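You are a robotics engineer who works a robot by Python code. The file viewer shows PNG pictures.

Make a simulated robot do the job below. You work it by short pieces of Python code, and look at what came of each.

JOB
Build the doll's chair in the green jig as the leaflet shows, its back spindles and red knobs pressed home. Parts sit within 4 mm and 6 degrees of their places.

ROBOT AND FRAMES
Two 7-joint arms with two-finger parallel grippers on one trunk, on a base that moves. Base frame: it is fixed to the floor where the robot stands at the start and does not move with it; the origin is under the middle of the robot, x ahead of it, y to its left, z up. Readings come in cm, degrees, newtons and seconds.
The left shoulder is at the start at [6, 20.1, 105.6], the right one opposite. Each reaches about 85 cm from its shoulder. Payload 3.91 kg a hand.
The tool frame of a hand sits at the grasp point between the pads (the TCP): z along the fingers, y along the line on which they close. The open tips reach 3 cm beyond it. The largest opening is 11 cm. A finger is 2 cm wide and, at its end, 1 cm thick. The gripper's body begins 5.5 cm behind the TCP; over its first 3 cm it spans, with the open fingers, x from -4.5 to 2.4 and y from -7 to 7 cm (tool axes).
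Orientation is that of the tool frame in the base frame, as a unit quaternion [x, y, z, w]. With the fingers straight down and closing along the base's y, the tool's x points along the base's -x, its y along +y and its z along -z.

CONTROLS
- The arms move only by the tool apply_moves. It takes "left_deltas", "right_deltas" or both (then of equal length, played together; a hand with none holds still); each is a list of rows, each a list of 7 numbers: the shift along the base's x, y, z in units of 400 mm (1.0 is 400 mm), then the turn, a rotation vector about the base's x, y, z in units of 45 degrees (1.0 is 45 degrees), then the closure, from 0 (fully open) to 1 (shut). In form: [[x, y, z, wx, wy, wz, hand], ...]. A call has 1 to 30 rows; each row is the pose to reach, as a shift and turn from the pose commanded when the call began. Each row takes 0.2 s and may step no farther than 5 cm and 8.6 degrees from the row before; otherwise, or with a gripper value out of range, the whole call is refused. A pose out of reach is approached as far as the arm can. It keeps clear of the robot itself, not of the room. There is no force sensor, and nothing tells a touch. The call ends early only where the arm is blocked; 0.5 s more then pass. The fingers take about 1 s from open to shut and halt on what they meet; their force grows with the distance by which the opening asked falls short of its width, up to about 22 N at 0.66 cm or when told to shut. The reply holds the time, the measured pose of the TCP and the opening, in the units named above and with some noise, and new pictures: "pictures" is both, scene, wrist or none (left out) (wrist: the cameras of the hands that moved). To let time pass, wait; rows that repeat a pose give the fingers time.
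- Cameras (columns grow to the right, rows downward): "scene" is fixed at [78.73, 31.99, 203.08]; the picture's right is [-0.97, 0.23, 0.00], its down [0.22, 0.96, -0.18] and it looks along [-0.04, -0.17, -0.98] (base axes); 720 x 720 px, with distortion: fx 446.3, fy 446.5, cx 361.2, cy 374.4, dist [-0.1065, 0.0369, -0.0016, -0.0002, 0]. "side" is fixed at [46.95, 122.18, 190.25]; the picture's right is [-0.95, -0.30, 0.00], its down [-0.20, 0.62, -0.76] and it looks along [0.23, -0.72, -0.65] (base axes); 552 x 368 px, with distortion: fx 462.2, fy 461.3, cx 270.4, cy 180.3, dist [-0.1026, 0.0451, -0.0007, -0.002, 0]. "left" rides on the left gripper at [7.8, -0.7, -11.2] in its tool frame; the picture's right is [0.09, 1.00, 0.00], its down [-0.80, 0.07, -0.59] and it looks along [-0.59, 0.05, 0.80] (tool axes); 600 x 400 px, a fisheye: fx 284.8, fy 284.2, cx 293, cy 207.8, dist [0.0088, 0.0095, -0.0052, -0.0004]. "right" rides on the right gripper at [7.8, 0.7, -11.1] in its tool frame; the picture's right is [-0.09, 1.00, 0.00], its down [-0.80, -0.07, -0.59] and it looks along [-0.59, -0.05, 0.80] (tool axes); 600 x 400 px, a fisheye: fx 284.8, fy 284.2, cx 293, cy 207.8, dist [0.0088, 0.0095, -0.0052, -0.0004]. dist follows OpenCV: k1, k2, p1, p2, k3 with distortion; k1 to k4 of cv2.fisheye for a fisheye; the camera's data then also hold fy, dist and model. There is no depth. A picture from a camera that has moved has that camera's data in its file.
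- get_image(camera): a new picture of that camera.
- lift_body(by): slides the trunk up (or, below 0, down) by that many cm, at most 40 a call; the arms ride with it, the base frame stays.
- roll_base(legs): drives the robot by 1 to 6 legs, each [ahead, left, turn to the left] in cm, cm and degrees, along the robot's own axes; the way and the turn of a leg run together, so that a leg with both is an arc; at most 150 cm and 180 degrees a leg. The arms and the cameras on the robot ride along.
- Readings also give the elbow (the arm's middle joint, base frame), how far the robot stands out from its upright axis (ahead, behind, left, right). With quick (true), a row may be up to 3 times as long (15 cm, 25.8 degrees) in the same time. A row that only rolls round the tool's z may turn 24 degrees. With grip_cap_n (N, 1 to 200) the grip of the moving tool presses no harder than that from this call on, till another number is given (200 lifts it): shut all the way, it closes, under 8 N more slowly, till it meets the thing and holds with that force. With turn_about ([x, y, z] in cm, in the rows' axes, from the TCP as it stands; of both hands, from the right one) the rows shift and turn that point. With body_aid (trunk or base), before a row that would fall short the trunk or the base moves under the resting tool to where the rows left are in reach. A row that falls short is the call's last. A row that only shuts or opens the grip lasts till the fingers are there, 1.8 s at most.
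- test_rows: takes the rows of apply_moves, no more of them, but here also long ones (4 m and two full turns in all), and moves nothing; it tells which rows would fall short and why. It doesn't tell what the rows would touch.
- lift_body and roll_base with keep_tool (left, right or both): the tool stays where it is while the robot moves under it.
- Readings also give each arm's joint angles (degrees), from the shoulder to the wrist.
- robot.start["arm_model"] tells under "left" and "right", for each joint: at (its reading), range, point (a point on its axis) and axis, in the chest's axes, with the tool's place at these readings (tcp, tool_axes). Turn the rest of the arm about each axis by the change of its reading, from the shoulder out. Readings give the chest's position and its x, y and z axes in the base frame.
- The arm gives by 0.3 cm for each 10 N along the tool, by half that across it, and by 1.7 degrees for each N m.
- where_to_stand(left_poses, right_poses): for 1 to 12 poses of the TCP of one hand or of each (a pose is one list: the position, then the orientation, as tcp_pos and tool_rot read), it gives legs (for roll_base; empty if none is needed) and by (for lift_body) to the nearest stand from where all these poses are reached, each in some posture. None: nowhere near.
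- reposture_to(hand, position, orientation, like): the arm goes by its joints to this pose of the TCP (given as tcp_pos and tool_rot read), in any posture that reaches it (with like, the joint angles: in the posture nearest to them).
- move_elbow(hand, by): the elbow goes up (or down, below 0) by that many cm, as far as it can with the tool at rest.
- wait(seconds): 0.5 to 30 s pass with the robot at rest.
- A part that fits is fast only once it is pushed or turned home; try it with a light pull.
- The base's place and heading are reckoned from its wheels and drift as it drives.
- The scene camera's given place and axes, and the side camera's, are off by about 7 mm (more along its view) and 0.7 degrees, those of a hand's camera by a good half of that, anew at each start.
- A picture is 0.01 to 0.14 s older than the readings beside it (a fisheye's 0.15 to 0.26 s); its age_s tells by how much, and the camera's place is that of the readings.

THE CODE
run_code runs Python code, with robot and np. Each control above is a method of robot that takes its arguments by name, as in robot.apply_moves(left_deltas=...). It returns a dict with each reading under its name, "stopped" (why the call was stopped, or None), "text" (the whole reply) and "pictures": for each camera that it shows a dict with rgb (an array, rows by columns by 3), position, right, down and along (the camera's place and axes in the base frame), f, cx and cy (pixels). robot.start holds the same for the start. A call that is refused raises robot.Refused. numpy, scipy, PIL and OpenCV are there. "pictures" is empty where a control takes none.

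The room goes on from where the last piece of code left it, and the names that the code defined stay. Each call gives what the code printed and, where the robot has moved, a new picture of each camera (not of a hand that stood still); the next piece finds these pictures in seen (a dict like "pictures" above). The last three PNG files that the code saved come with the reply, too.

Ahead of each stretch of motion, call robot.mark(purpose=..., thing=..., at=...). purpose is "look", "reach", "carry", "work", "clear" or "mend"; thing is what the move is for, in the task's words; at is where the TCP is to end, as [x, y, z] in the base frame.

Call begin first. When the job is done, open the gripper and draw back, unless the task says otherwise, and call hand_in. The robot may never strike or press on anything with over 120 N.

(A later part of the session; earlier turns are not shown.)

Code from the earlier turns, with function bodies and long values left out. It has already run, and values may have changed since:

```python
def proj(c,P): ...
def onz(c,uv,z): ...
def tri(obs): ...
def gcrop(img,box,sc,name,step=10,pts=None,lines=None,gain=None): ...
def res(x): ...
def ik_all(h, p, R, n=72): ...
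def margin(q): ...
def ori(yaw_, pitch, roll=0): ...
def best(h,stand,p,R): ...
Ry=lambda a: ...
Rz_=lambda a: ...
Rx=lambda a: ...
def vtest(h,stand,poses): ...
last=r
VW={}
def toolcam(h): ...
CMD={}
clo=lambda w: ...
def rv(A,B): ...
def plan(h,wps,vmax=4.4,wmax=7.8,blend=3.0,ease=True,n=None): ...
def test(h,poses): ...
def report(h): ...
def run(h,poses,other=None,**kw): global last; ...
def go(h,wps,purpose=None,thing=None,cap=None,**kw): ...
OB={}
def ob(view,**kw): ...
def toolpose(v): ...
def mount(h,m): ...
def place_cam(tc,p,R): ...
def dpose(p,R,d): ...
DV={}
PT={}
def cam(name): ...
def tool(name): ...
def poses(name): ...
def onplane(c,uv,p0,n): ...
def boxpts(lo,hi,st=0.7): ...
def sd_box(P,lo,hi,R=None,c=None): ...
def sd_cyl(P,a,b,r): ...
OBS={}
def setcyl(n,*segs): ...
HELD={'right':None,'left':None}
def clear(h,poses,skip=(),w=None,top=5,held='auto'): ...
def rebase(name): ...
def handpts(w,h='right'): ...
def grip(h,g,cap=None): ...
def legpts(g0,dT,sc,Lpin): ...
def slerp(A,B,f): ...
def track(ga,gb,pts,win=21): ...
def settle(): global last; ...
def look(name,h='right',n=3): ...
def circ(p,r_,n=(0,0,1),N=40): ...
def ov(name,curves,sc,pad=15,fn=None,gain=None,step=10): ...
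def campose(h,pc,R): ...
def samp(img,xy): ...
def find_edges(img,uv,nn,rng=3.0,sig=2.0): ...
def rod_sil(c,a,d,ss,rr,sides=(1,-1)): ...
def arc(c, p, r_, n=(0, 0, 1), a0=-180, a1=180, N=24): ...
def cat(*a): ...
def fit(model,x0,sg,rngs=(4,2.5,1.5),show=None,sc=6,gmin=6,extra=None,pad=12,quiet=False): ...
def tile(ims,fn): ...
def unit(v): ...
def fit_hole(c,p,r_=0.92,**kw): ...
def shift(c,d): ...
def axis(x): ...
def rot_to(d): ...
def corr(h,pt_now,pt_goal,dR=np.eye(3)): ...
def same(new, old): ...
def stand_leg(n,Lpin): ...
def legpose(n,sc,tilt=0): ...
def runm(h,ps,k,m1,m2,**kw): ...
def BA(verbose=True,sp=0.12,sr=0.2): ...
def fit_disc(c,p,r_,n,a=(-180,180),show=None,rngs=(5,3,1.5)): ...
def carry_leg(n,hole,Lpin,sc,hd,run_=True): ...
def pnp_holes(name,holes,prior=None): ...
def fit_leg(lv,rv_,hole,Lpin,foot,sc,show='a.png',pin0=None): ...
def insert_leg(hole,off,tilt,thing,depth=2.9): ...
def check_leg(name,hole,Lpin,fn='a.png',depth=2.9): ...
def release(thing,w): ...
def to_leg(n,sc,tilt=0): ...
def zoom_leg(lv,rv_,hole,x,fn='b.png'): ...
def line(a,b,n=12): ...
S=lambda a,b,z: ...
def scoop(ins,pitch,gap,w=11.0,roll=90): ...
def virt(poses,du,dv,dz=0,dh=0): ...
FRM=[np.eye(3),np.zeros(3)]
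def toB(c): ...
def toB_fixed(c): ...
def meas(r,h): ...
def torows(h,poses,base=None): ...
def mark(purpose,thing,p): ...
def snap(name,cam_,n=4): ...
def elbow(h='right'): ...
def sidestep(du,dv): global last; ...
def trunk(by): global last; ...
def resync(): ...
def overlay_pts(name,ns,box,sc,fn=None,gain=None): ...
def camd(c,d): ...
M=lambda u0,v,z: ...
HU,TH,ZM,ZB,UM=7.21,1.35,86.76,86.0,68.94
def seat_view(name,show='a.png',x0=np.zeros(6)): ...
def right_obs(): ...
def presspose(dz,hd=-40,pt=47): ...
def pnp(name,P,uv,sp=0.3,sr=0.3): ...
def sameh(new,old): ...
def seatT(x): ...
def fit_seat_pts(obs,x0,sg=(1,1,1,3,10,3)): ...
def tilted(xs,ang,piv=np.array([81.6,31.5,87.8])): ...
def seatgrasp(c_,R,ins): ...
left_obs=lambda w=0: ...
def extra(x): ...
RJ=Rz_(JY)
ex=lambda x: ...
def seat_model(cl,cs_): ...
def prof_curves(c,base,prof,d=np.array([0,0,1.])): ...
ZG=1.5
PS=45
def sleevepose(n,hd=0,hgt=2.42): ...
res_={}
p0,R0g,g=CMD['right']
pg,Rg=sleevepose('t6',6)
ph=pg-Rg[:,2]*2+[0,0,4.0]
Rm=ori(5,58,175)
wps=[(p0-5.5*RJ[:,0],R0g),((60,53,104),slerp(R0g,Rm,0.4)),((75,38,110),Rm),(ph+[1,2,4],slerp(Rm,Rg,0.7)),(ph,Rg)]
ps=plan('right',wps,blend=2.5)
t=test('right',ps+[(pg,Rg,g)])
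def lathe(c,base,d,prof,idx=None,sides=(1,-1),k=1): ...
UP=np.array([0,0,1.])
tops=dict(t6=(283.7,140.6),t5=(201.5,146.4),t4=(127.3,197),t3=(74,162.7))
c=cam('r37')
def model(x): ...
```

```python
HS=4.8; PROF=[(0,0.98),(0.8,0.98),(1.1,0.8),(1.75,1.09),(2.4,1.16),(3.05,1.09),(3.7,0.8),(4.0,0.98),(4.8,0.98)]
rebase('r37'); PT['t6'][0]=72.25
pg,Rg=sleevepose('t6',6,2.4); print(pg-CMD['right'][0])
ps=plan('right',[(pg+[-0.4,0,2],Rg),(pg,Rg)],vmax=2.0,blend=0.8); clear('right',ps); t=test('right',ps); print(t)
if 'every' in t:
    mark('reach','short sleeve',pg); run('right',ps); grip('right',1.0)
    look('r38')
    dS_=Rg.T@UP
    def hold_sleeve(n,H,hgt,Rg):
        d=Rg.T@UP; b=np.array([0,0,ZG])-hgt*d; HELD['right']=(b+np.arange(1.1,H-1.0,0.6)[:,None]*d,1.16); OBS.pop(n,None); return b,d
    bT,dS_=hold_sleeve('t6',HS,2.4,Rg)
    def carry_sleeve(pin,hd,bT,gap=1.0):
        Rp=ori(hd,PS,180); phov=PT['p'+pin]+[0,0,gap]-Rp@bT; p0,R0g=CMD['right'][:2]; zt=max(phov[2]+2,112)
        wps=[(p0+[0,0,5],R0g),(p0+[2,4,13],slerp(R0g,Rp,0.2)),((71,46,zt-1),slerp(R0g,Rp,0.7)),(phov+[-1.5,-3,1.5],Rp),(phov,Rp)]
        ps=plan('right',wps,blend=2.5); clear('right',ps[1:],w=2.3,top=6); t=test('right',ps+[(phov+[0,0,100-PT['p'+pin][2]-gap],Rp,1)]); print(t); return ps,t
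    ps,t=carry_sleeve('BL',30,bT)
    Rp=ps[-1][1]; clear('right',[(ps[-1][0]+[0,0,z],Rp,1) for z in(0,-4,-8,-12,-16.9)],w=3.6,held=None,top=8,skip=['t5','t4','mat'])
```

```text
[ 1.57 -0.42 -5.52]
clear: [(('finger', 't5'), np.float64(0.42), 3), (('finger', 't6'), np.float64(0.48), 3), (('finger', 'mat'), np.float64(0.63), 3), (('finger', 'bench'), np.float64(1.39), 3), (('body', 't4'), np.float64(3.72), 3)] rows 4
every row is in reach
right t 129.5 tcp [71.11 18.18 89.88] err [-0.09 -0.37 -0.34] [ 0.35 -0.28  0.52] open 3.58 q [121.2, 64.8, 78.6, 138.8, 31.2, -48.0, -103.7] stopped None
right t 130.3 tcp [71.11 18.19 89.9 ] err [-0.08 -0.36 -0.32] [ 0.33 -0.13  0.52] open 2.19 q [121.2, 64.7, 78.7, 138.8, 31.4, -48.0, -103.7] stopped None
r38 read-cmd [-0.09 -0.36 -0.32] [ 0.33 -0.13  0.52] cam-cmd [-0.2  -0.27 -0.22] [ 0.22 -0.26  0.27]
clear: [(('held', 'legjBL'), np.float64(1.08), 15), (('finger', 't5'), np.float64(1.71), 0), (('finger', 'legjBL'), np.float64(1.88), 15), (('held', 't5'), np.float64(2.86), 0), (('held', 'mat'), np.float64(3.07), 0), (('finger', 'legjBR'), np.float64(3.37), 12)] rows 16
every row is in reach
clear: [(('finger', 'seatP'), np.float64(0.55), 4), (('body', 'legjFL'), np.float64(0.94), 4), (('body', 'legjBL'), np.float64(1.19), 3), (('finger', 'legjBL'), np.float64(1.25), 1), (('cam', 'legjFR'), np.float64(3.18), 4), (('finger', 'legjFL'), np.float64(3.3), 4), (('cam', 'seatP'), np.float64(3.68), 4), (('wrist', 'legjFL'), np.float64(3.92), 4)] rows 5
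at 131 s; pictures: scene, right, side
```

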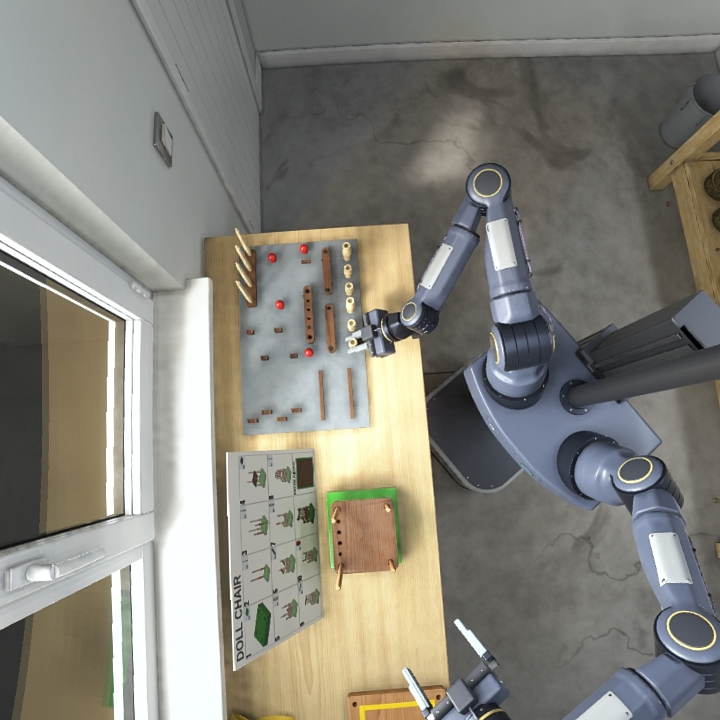

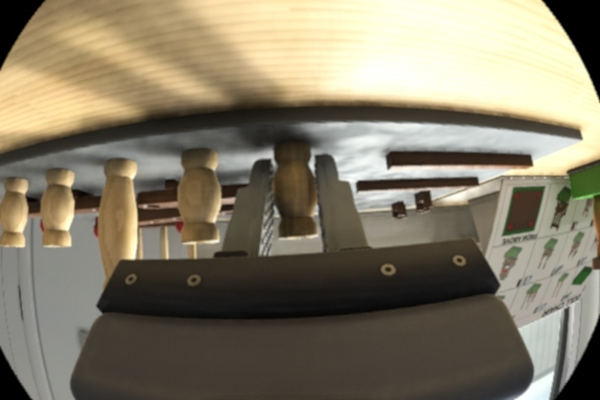

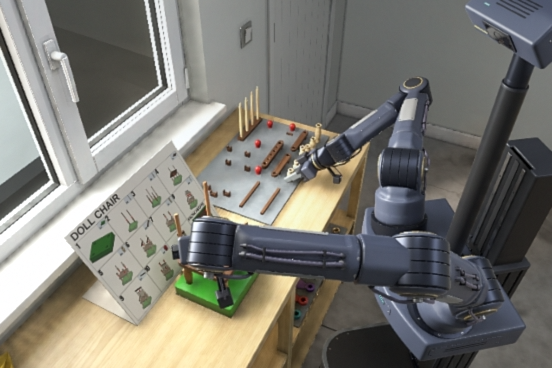

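```python
ps,t=carry_sleeve('BL',34,bT)
def fit_sleeve(rv_,lv,pin,bT,dS_,prof,show='a.png',pin_top=None):
    cr=cam(rv_); cl=sameh(lv,'l21'); p,R=tool(rv_); b0=p+R@bT; d0=R@dS_; P0=PT['p'+pin] if pin_top is None else pin_top; H=prof[-1][0]; n=len(prof)-1
    def model(x):
        b=x[:3]; d=axis(x[3:5]); P=x[5:8]; c2=shift(cr,x[8:11])
        pinm=lambda c:cat(rod_sil(c,P,UP,np.linspace(-3.5,-0.7,6),x[11]),arc(c,P,0.3,UP,120,240,4))
        return [(c2,cat(lathe(c2,b,d,prof,[0,2,3,4,5,n-1],k=2),arc(c2,b,0.98,d,-60,60,6),arc(c2,b+H*d,0.98,d,120,240,6),pinm(c2))),
                (cl,cat(lathe(cl,b,d,prof,[0],k=3),lathe(cl,b,d,prof,[n-1],sides=(1,),k=3),arc(cl,b,0.98,d,-70,70,8),arc(cl,b+H*d,0.98,d,N=12),pinm(cl)))]
    def extra(x):
        pb=(x[:3]-x[8:11]+0.5*H*axis(x[3:5])-p)@R
        return [pb[1]/0.03,(axis(x[3:5])@R)[1]/0.01]
    x=fit(model,[*b0,np.degrees(d0[0]),np.degrees(d0[1]),*P0,0,0,0,0.48],[.4,.4,.4,1.5,1.5,.25,.25,.1,.3,.3,.3,.02],extra=extra,show=show,sc=8,rngs=(5,3,2,1.5))
    print('bottom-pin',x[:3]-x[5:8],'tilt',x[3:5],'pin moved',x[5:8]-P0,'predicted',b0-P0); return x
if 'every' in t:
    mark('carry','short sleeve',ps[-1][0]); run('right',ps); print(elbow())
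    look('r39',n=3); snap('l27','left',4)
    x=fit_sleeve('r39','l27','BL',bT,dS_,PROF)
```

```text
clear: [(('held', 'legjBL'), np.float64(1.08), 15), (('finger', 't5'), np.float64(1.7), 0), (('finger', 'legjBL'), np.float64(1.88), 15), (('held', 't5'), np.float64(2.86), 0), (('held', 'mat'), np.float64(3.07), 0), (('finger', 'legjBR'), np.float64(3.35), 12)] rows 16
every row is in reach
right t 135.2 tcp [ 76.58  69.57 120.04] err [-0.13 -0.7   0.15] [ 0.65 -0.33  0.45] open 2.19 q [8.7, 46.7, 61.5, 75.3, 89.7, -68.8, -122.4] stopped None
[ 62.6   30.26 130.98]
r39 read-cmd [-0.11 -0.7   0.15] [ 0.71 -0.31  0.6 ] cam-cmd [-0.17 -0.54  0.18] [ 0.79 -0.52  0.4 ]
fit [ 77.43  70.21 116.86  -0.6   -0.76  77.6   70.73 115.44  -0.58  -0.44   0.17   0.44] sd [0.12 0.1  0.04 0.55 0.42 0.12 0.1  0.05 0.13 0.1  0.04 0.01] [(47, 0.29), (41, 0.3)]
bottom-pin [-0.17 -0.52  1.42] tilt [-0.6  -0.76] pin moved [ 0.01 -0.13  0.01] predicted [-0.12 -0.57  1.18]
at 136 s; pictures: scene, right, side, a.png
```

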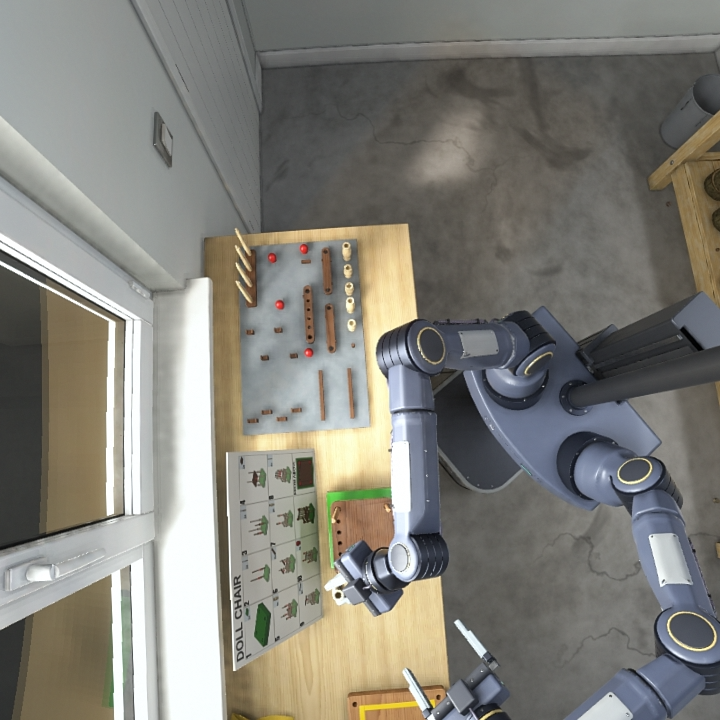

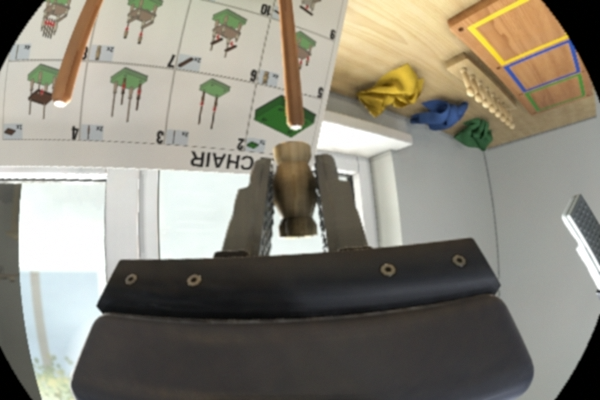

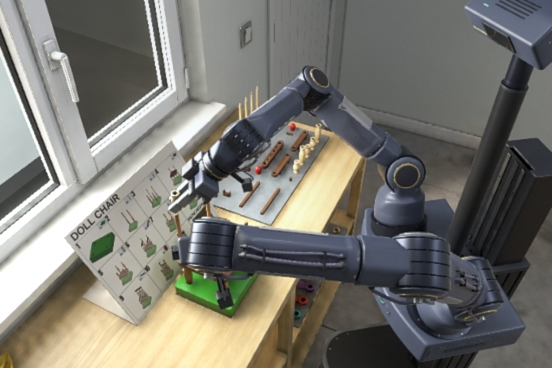

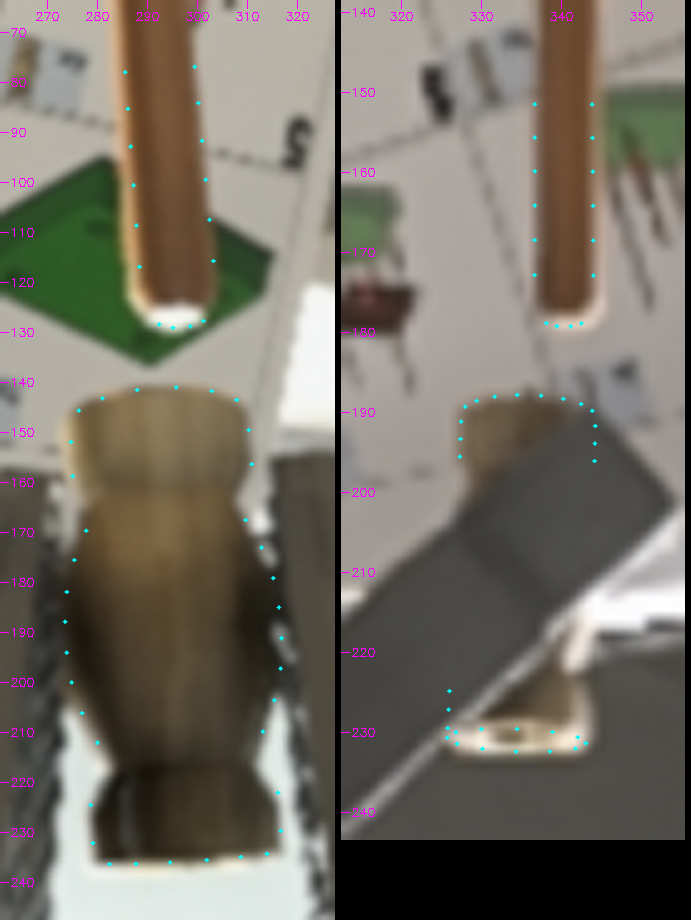

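```python
import inspect
mark('carry','short sleeve',PT['pBL']+[0,0,-13])
bnow=x[:3]+[-0.01,-0.05,0]
pg,Rg=corr('right',bnow,x[5:8]+[0,0,0.45],rot_to(axis(x[3:5])))
print(pg-CMD['right'][0],rv(Rg,CMD['right'][1]))
run('right',plan('right',[(pg,Rg)]))
look('r40'); snap('l28','left')
x=fit_sleeve('r40','l28','BL',bT,dS_,PROF)
```

```text
[ 0.21  0.61 -0.97] [-0.76  0.6  -0.  ]
right t 136.5 tcp [ 76.93  70.22 119.07] err [ 0.   -0.65  0.14] [ 0.31 -0.27  0.24] open 2.19 q [7.6, 48.4, 60.6, 73.5, 89.6, -69.3, -123.2] stopped None
r40 read-cmd [ 0.   -0.66  0.15] [ 0.31 -0.27  0.24] cam-cmd [-0.02 -0.53  0.19] [ 0.44 -0.37  0.41]
fit [ 77.8   70.81 115.83   0.04   0.57  77.65  70.68 115.22  -0.48  -0.38   0.12   0.44] sd [0.12 0.11 0.05 0.59 0.43 0.13 0.1  0.06 0.13 0.11 0.05 0.01] [(50, 0.35), (41, 0.28)]
bottom-pin [0.15 0.12 0.6 ] tilt [0.04 0.57] pin moved [ 0.05 -0.18 -0.21] predicted [ 0.18 -0.    0.2 ]
at 137 s; pictures: scene, right, side, a.png
```

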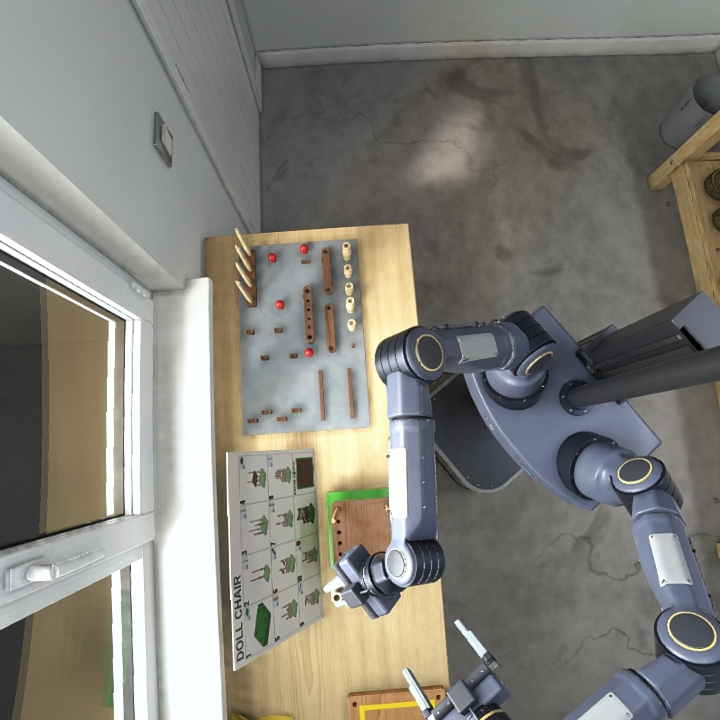

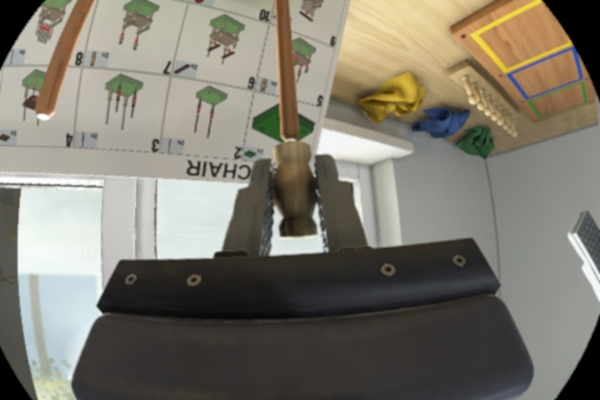

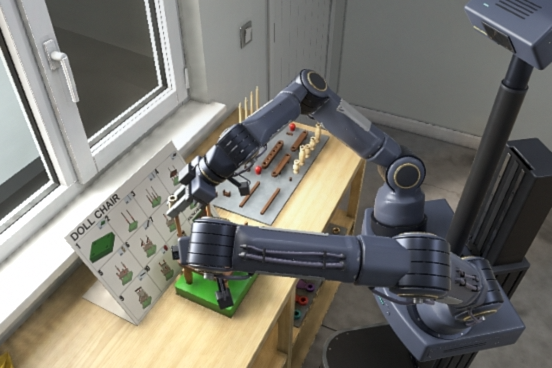

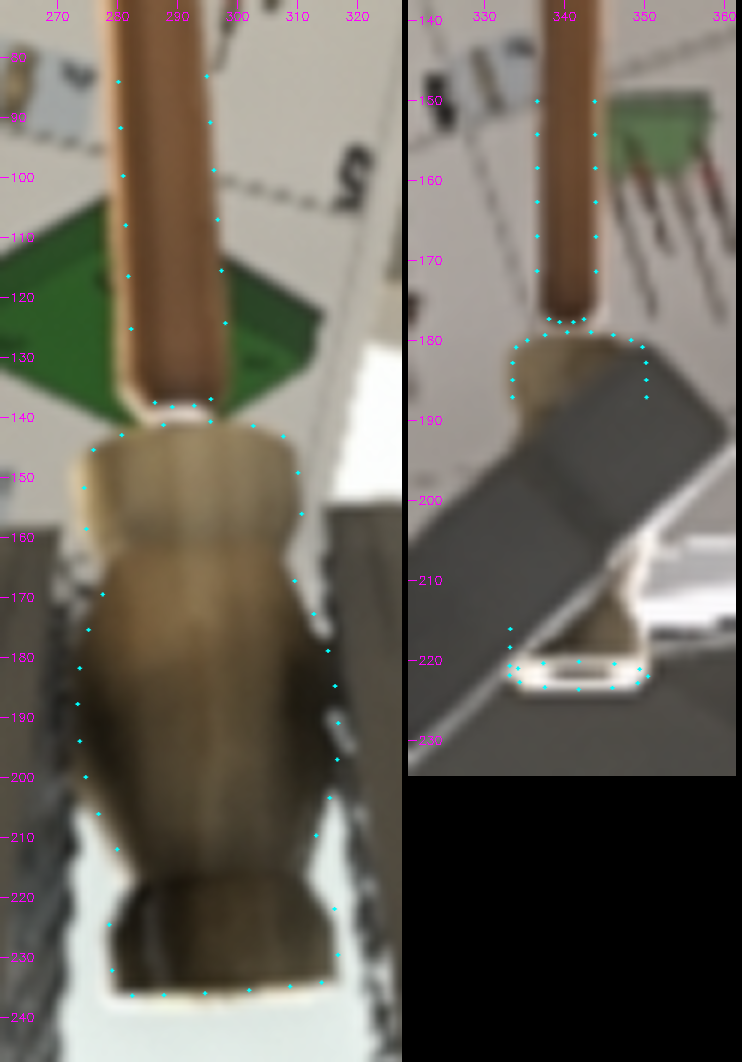

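```python
rebase('r40')
p,R,_=CMD['right']
ps=plan('right',[(p+[-0.06,-0.12,-0.3],R),(p+[-0.06,-0.12,-3.0],R)],vmax=1.0,blend=0.2)
run('right',ps)
look('r41'); snap('l29','left')
a=gcrop(VW['r41']['rgb'],240,0,350,250,4) if False else None
```

```text
right t 138.2 tcp [ 76.97  70.26 115.82] err [ 0.11  0.1  -0.28] [ 0.09 -0.05 -0.03] open 2.19 q [9.2, 49.5, 58.9, 77.5, 87.3, -66.3, -119.4] stopped None
r41 read-cmd [ 0.09  0.11 -0.25] [0.01 0.03 0.08] cam-cmd [-0.01  0.21 -0.09] [ 0.06 -0.15  0.  ]
at 139 s; pictures: scene, right, side
```

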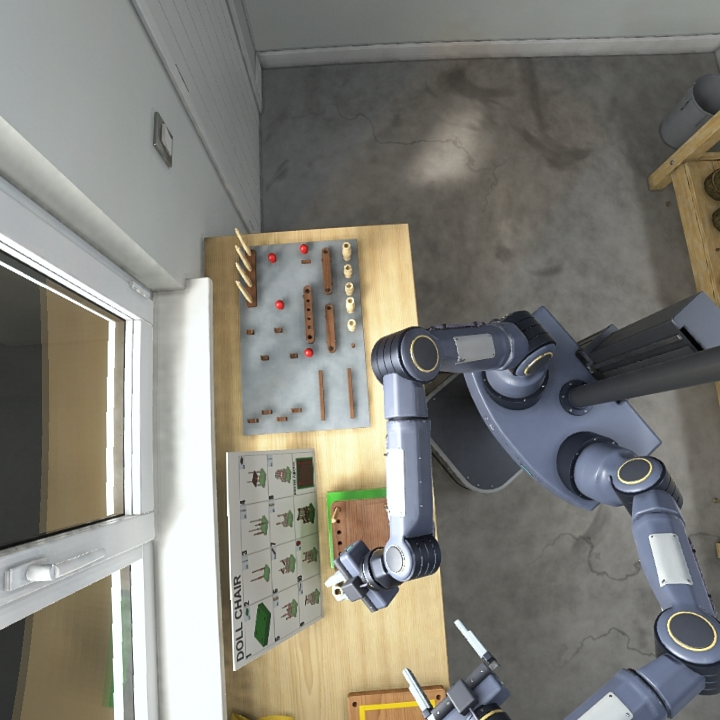

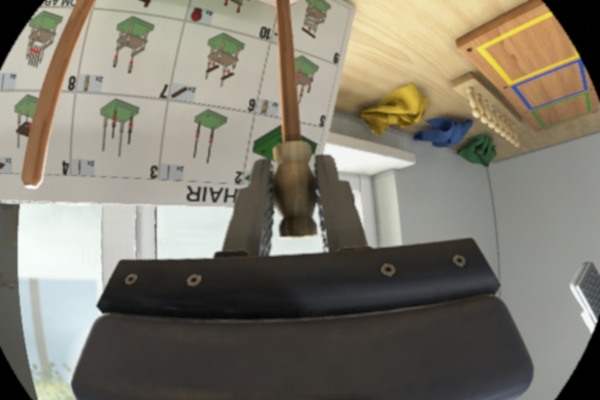

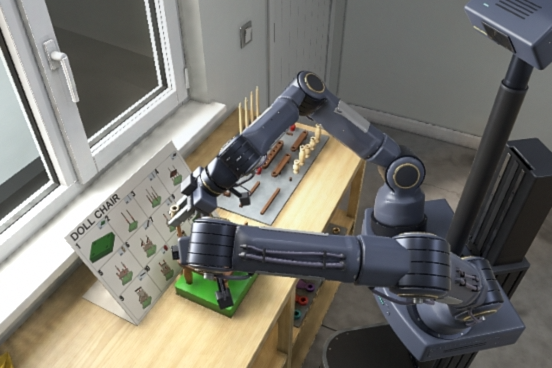

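```python
tile([gcrop(VW['r41']['rgb'],(255,60,335,245),5,None),gcrop(VW['l29']['rgb'],(315,130,370,225),9,None)],'a.png')
p,R,_=CMD['right']
# sleeve bottom now
bz=x[2]-3.1
print('bottom z',bz,(p+R@bT))
pe=p+[0,0,99.75-(p+R@bT)[2]]
ps=plan('right',[(pe,R)],vmax=3.0)
clear('right',ps,w=2.3,top=8,skip=(('held','pBL'),('held','BL')))
print(list(OBS.keys())); print(test('right',ps))
```

```text
bottom z 112.72524905664689 [ 77.72  70.73 112.63]
clear: [(('held', 'legjBL'), np.float64(-1.55), 0), (('held', 'seatP'), np.float64(0.07), 5), (('finger', 'legjBL'), np.float64(0.43), 0), (('finger', 'seatP'), np.float64(0.75), 5), (('body', 'legjFL'), np.float64(0.98), 5), (('body', 'legjBL'), np.float64(1.08), 3), (('cam', 'legjFR'), np.float64(1.85), 5), (('brk', 'legjFR'), np.float64(3.14), 5)] rows 6
['bench', 'mat', 'sill', 'wall', 'leaflet', 'jig', 'p1', 'p2', 'p3', 'p4', 't1', 't2', 't3', 't4', 't5', 'k1', 'k2', 'k3', 'k4', 'legjBL', 'legjBR', 'legjFL', 'legjFR', 'lefthand', 'seatP']
every row is in reach
at 139 s; pictures: scene, side, a.png
```

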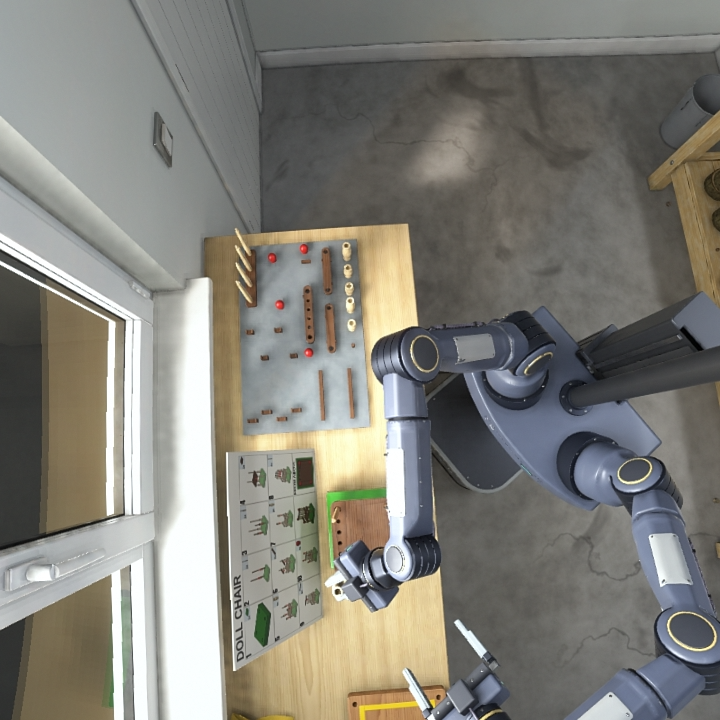

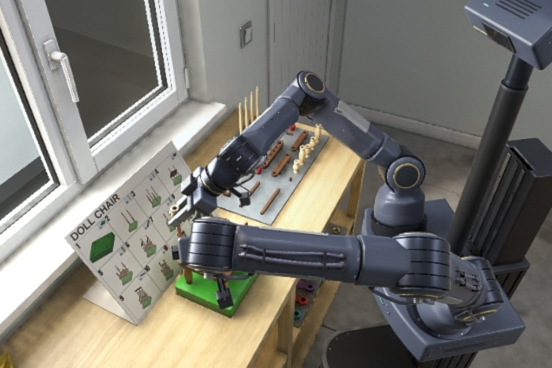

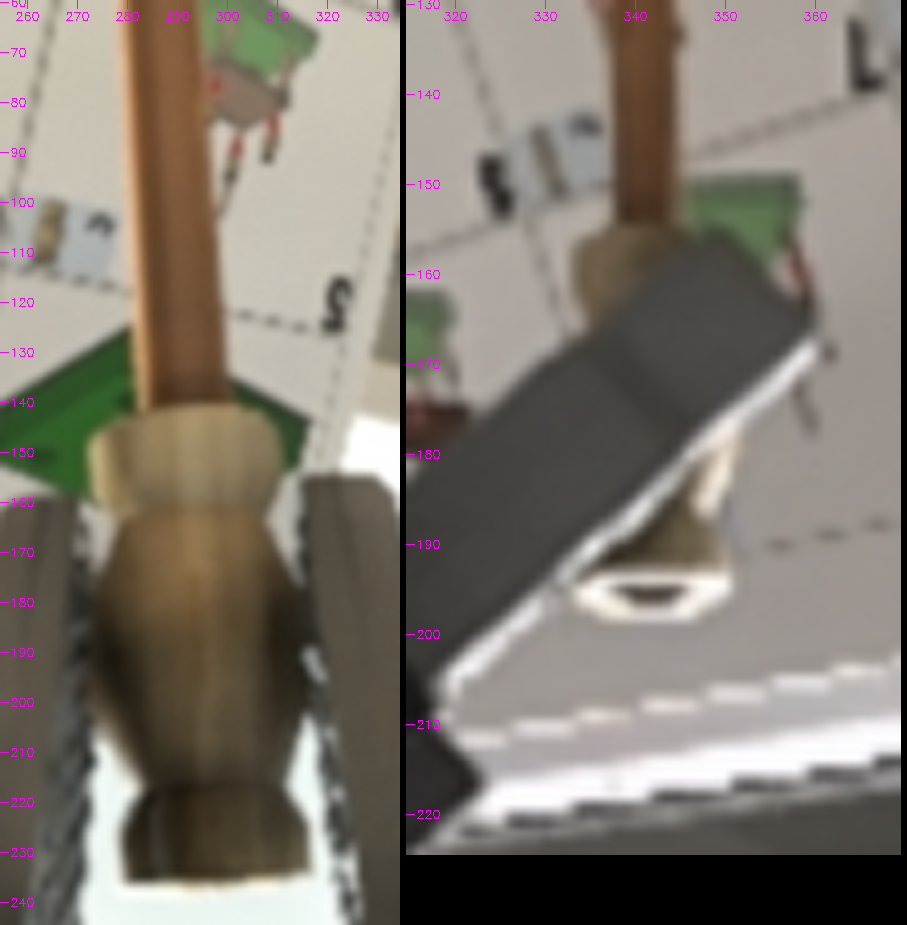

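```python
pe=p+[-0.03,-0.03,99.9-(p+R@bT)[2]]
run('right',plan('right',[(pe,R)],vmax=2.5))
look('r42'); snap('l30','left')
tile([gcrop(VW['r42']['rgb'],(225,60,365,275),4,None),gcrop(VW['l30']['rgb'],(280,20,390,190),5,None)],'a.png')
```

```text
right t 140.5 tcp [ 76.95  70.19 102.94] err [ 0.12  0.06 -0.43] [0.01 0.03 0.08] open 2.19 q [12.6, 57.8, 51.0, 87.2, 72.8, -57.6, -103.7] stopped None
r42 read-cmd [ 0.    0.08 -0.21] [0.01 0.03 0.08] cam-cmd [-0.04  0.2  -0.43] [ 0.04 -0.17  0.01]
at 141 s; pictures: scene, right, side, a.png
```

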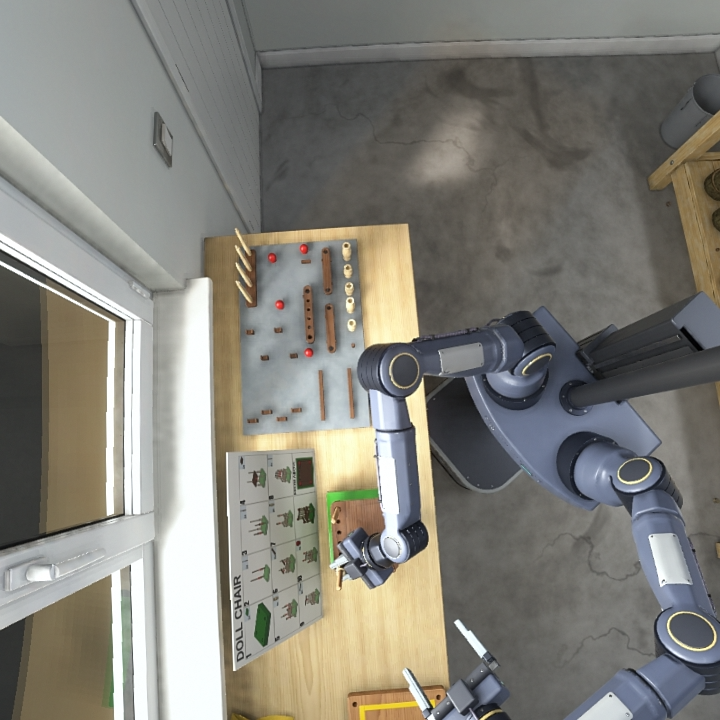

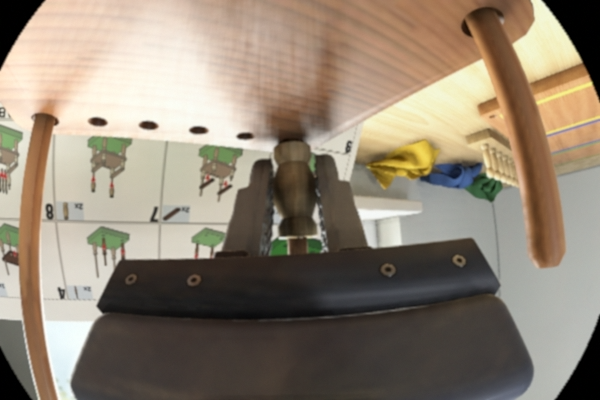

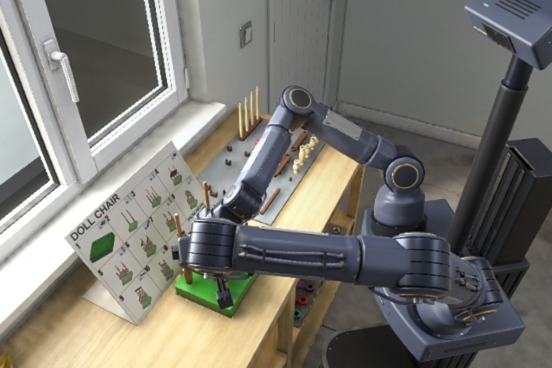

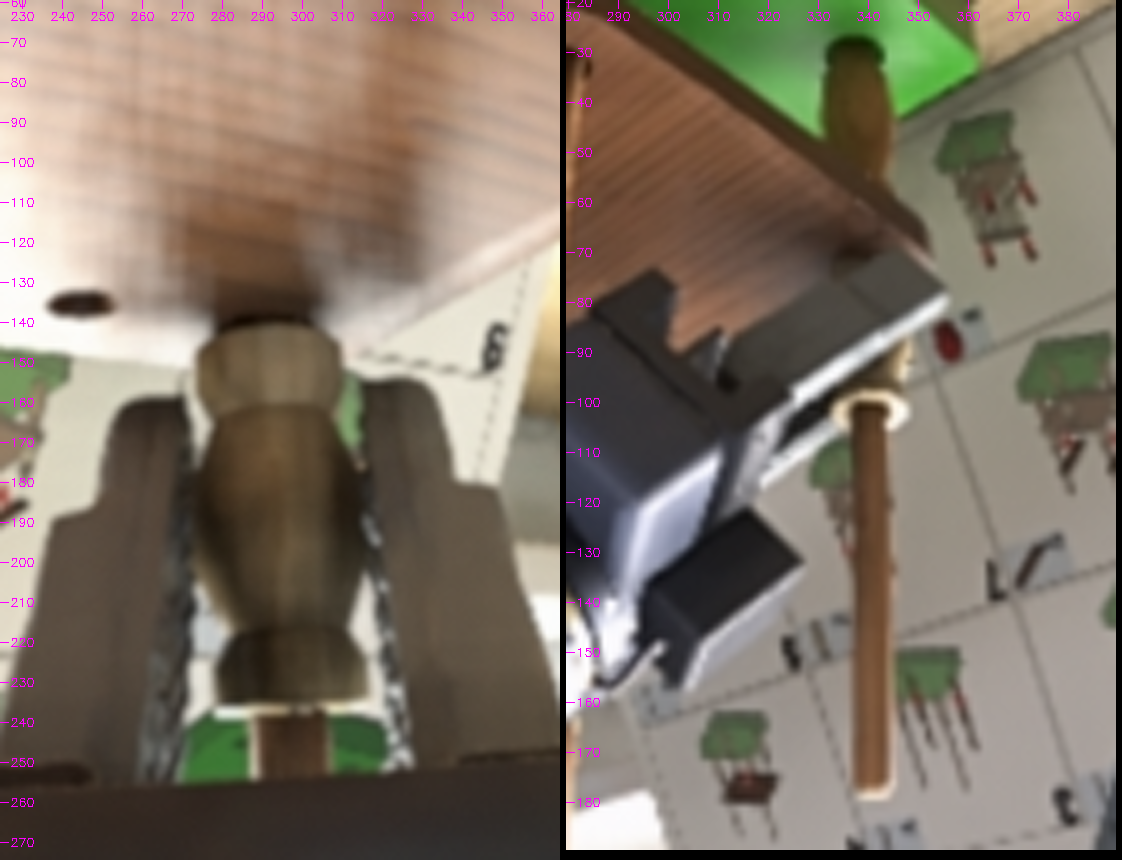

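```python
def placed(n,pin,z0,H):
    P=PT['p'+pin]; setcyl(n,np.r_[P[:2],z0+1.0],np.r_[P[:2],z0+H-1.0],1.16)
def to_sleeve(n,hd=6,hgt=2.42,w=3.6,back=6.0):
    p0,R0_,g=CMD['right']; hz=unit(R0_[:,2]*[1,1,0]); pg,Rg=sleevepose(n,hd,hgt); ph=pg-2*Rg[:,2]+[0,0,4]
    p1=p0-hz*3+[0,0,2.5]; p2=p0-hz*back+[0,0,9]
    wps=[(p1,R0_),(p2,R0_),((67,42,max(p2[2]-3,108)),slerp(R0_,Rg,0.45)),(ph+[-1,3,4],slerp(R0_,Rg,0.95)),(ph,Rg,clo(w))]
    ps=plan('right',wps,blend=2.5); clear('right',ps,w=w,top=7,held=None); print(test('right',ps+[(pg,Rg,clo(w))])); return ps,pg,Rg
ps,pg,Rg=to_sleeve('t5')
```

```text
clear: [(('finger', 't4'), np.float64(0.83), 16), (('body', 'legjFL'), np.float64(0.89), 0), (('finger', 'legjBL'), np.float64(1.08), 0), (('finger', 't5'), np.float64(1.34), 16), (('finger', 'seatP'), np.float64(1.6), 0), (('cam', 'legjFR'), np.float64(1.89), 0), (('body', 'legjBL'), np.float64(1.94), 0)] rows 17
every row is in reach
at 141 s; pictures: scene, side
```

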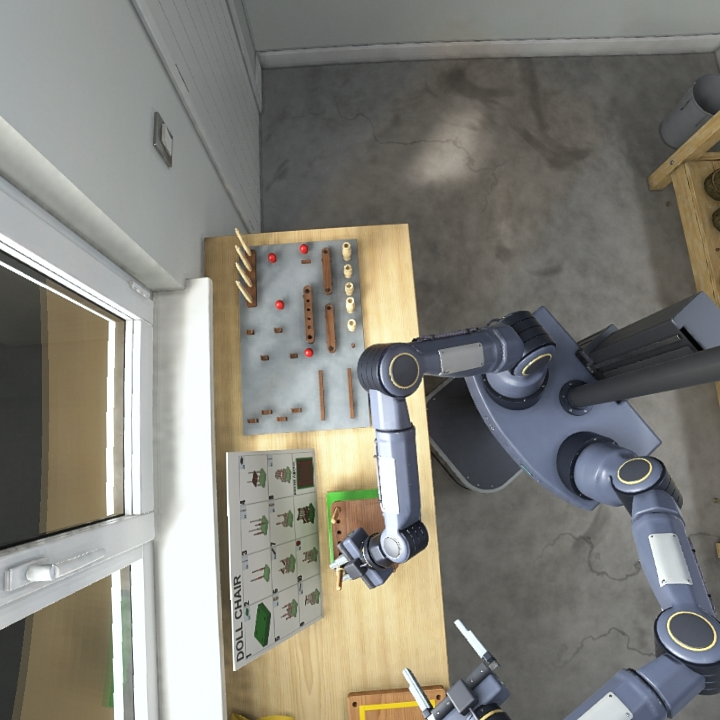

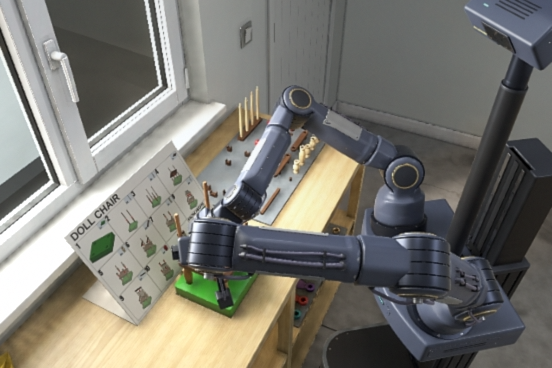

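```python
def placed(n,pin,z0,H):
    P=PT['p'+pin]; setcyl(n,(np.r_[P[:2],z0+1.0],np.r_[P[:2],z0+H-1.0],1.16))
def to_sleeve(n,hd=6,hgt=2.42,w=3.6,back=6.0):
    p0,R0_,g=CMD['right']; hz=unit(R0_[:,2]*[1,1,0]); pg,Rg=sleevepose(n,hd,hgt); ph=pg-4.5*Rg[:,2]+[0,0,1.5]
    p1=p0-hz*3+[0,0,3.3]; p2=p0-hz*back+[0,0,9]
    wps=[(p1,R0_),(p2,R0_),((66,42,max(p2[2]-3,108)),slerp(R0_,Rg,0.45)),(ph+[-2,3,4],slerp(R0_,Rg,0.95)),(ph,Rg,clo(w))]
    ps=plan('right',wps,blend=2.5); clear('right',ps,w=w,top=7,held=None); print(test('right',ps+[(pg,Rg,clo(w))])); return ps,pg,Rg
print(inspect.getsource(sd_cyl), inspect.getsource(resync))
p,R,_=CMD['right']
run('right',[(p+[0,0,-0.2],R,1.0)])
release('short sleeve',3.6)
placed('sBL','BL',99.6,4.8)
ps,pg,Rg=to_sleeve('t5')
mark('reach','short sleeve',pg)
run('right',ps)
look('r43')
def show_sleeves(name,names,fn='a.png',sc=5):
    c=cam(name); cur=[]
    for n in names:
        b=PT[n]*[1,1,0]+[0,0,ZM]; H=7.6 if n in('t4','t1') else 4.8
        cur+= [circ(b,0.98),circ(b+[0,0,H],0.98)]
    return ov(name,cur,sc,fn=fn)
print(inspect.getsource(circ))
_=show_sleeves('r43',['t5','t4'])
```

```text
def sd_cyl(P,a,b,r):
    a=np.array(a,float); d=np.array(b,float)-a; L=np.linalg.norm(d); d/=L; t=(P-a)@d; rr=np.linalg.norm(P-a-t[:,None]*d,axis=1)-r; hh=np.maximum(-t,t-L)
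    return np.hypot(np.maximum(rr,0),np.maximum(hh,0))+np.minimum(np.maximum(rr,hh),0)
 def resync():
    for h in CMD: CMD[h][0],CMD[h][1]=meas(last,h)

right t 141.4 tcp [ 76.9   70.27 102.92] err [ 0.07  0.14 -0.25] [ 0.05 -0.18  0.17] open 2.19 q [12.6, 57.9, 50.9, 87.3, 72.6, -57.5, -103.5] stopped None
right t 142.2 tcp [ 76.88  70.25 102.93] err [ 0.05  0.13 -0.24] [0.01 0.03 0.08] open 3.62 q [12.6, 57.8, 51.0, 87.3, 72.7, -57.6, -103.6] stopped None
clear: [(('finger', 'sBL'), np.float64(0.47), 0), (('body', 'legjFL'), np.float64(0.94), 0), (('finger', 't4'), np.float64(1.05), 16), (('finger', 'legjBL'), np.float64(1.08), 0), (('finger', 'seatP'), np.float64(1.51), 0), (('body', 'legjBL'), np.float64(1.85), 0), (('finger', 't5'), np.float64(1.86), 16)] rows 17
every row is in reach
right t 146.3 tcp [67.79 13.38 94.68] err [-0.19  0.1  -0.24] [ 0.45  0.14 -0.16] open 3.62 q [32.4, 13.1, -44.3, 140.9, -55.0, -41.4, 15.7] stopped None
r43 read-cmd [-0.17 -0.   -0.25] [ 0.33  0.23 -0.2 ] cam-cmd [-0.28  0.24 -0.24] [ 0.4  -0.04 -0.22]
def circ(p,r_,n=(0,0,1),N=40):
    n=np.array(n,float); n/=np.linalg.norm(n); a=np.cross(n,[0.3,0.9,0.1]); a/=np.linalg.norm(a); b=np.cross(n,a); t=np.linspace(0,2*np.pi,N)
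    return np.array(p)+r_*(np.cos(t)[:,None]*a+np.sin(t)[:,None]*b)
at 147 s; pictures: scene, right, side, a.png
```

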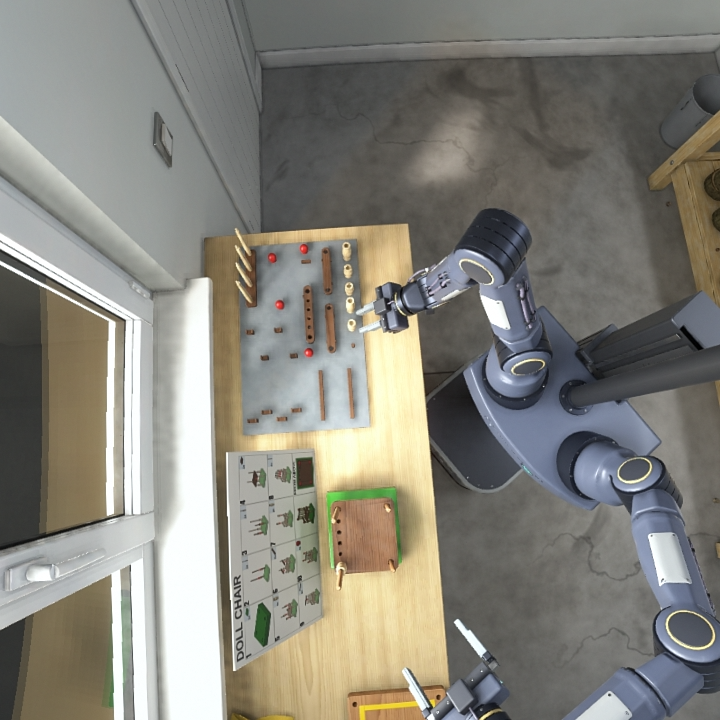

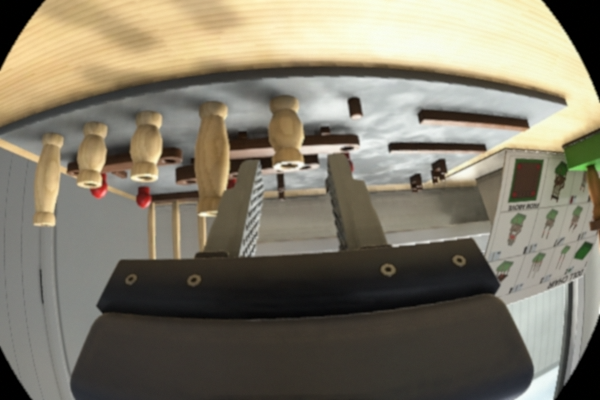

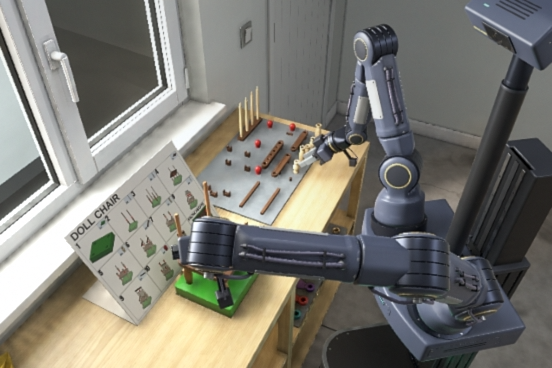

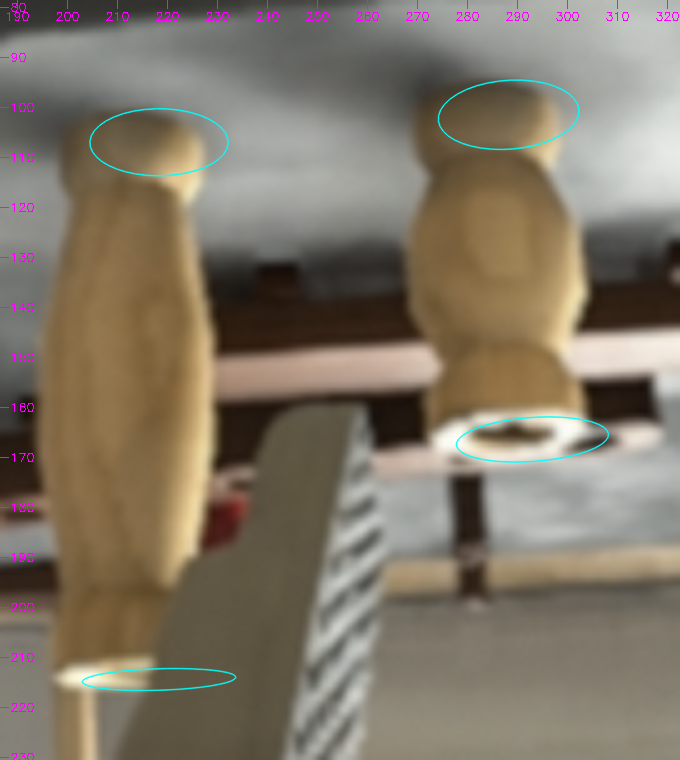

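```python
print(PROF)
def reg_sleeve(name,n,prof=PROF,show='a.png'):
    c=cam(name); b=PT[n]*[1,1,0]+[0,0,ZM]; H=prof[-1][0]; m=len(prof)-1
    def model(x):
        c2=shift(c,x[:3]); return [(c2,cat(lathe(c2,b,UP,prof,range(m),k=2),arc(c2,b,0.98,UP,-60,60,6),arc(c2,b+H*UP,0.98,UP,110,250,6)))]
    x=fit(model,[0,0.3,0],[.25,.4,.25],show=show,sc=8,rngs=(5,3,2,1.5)); return x
xs=reg_sleeve('r43','t5')
```

```text
[(0, 0.98), (0.8, 0.98), (1.1, 0.8), (1.75, 1.09), (2.4, 1.16), (3.05, 1.09), (3.7, 0.8), (4.0, 0.98), (4.8, 0.98)]
fit [ 0.12  0.33 -0.05] sd [0.09 0.01 0.05] [(43, 0.59)]
at 147 s; pictures: a.png
```

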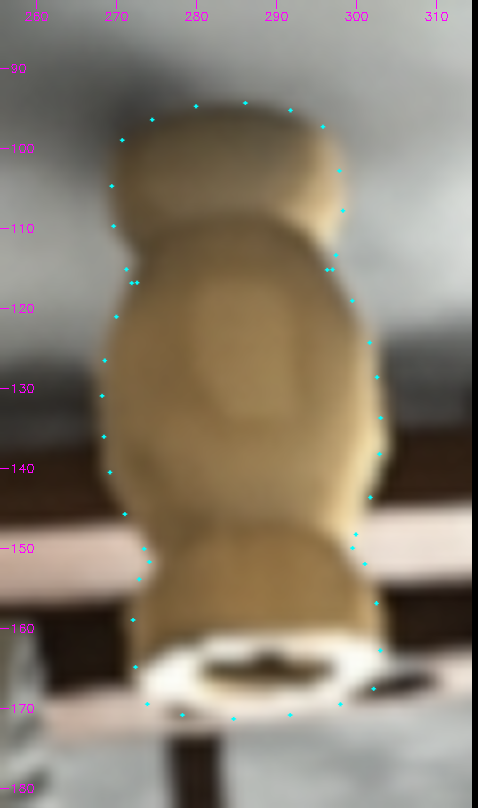

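```python
def take_sleeve(view,xs,n,pg,Rg,H=4.8,hgt=2.42,thing='short sleeve'):
    global bT,dS_
    DV[view]=DV.get(view,np.zeros(6))+np.r_[xs,0,0,0]; rebase(view)
    ps=plan('right',[(pg-1.0*Rg[:,2]+[0,0,0.3],Rg),(pg,Rg)],vmax=2.5,blend=1); clear('right',ps,w=3.6,top=4,held=None)
    mark('reach',thing,pg); run('right',ps); grip('right',1.0)
    bT,dS_=hold_sleeve(n,H,hgt,Rg)
print(DV.get('r43'))
take_sleeve('r43',xs,'t5',pg,Rg)
print(last['right_opening'])
ps,t=carry_sleeve('BR',42,bT,gap=0.8)
```

```text
None
clear: [(('finger', 't4'), np.float64(0.43), 3), (('finger', 't5'), np.float64(0.5), 3), (('finger', 'mat'), np.float64(0.65), 3), (('finger', 'bench'), np.float64(1.41), 3)] rows 4
right t 148.0 tcp [71.15 13.14 90.35] err [-0.   -0.47  0.11] [-0.22  0.31  0.2 ] open 3.62 q [34.4, 27.6, -40.6, 134.4, -47.4, -48.4, 14.8] stopped None
right t 148.8 tcp [71.17 13.21 90.2 ] err [ 0.01 -0.39 -0.04] [-0.19 -0.21  0.3 ] open 2.2 q [34.6, 28.1, -40.6, 134.5, -46.8, -49.4, 14.3] stopped None
2.2
clear: [(('held', 'legjBR'), np.float64(0.99), 13), (('finger', 't4'), np.float64(1.43), 0), (('finger', 'legjBR'), np.float64(1.8), 13), (('held', 't4'), np.float64(2.87), 0), (('held', 'mat'), np.float64(3.11), 0), (('finger', 'mat'), np.float64(3.83), 0)] rows 14
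every row is in reach
at 149 s; pictures: scene, right, side
```

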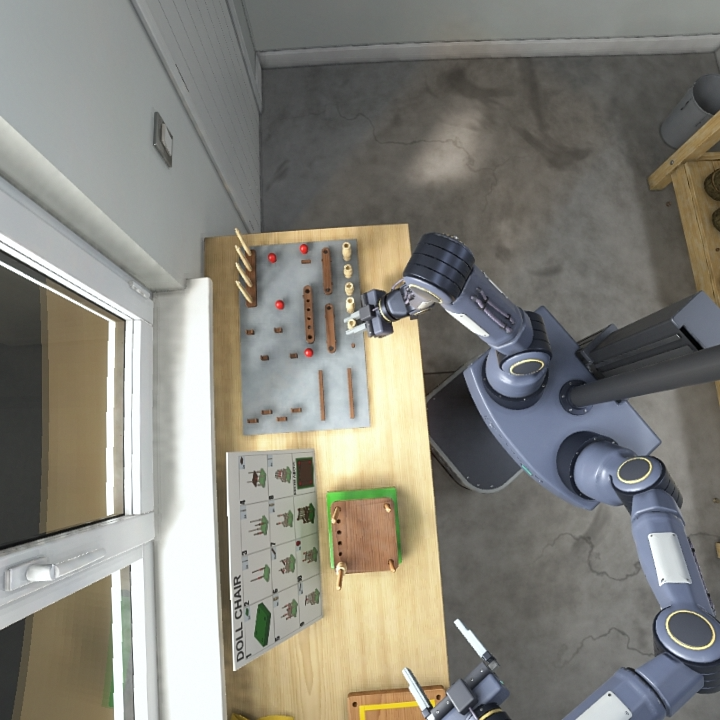

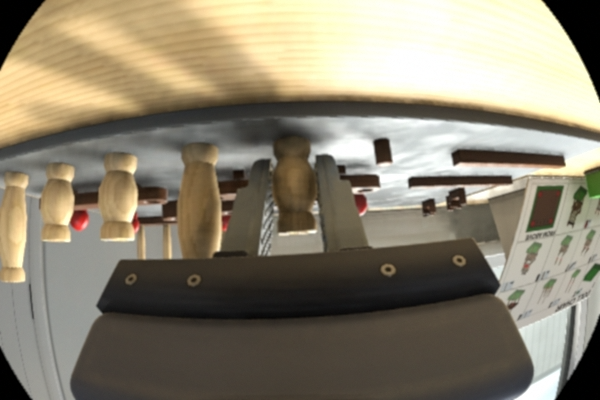

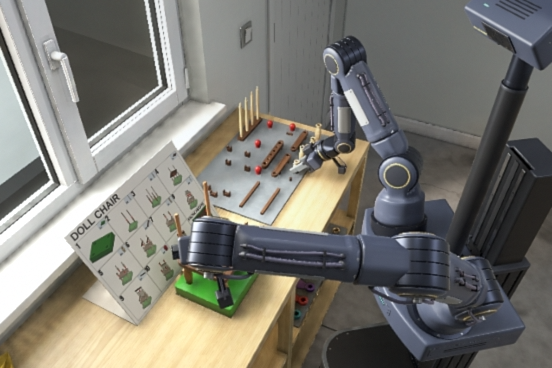

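```python
def sync(h='right'):
    snap('tmp',h,6); DV.pop('tmp',None); p,R=tool('tmp'); print('sync',p-CMD[h][0],rv(R,CMD[h][1])); CMD[h][0]=p; CMD[h][1]=R
sync()
ps,t=carry_sleeve('BR',42,bT,gap=0.8)
if 'every row' in t:
    mark('carry','short sleeve',ps[-1][0]-[0,0,16.5]); run('right',ps)
    look('r44'); snap('l31','left')
    x=fit_sleeve('r44','l31','BR',bT,dS_,PROF)
```

```text
sync [ 0.01 -0.31 -0.03] [-0.15 -0.26  0.27]
clear: [(('held', 'legjBR'), np.float64(0.99), 13), (('finger', 't4'), np.float64(1.13), 0), (('finger', 'legjBR'), np.float64(1.8), 13), (('held', 't4'), np.float64(2.57), 0), (('held', 'mat'), np.float64(3.1), 0), (('finger', 'mat'), np.float64(3.81), 0)] rows 14
every row is in reach
right t 152.8 tcp [ 77.15  57.93 119.94] err [0.18 0.03 0.13] [-0.21  0.23 -0.23] open 2.2 q [113.4, -41.2, 95.6, 92.8, -130.2, -38.5, 139.9] stopped None
r44 read-cmd [0.14 0.07 0.15] [-0.26  0.09 -0.29] cam-cmd [0.08 0.22 0.05] [-0.03 -0.07 -0.22]
fit [ 77.67  58.89 116.43  -0.86  -0.69  77.54  58.59 115.42  -0.68  -0.26   0.17   0.45] sd [0.12 0.16 0.05 0.66 0.6  0.13 0.15 0.06 0.13 0.16 0.05 0.01] [(51, 0.31), (45, 0.54)]
bottom-pin [0.13 0.31 1.01] tilt [-0.86 -0.69] pin moved [-0.22 -0.02 -0.11] predicted [0.12 0.13 0.9 ]
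at 153 s; pictures: scene, right, side, a.png
```

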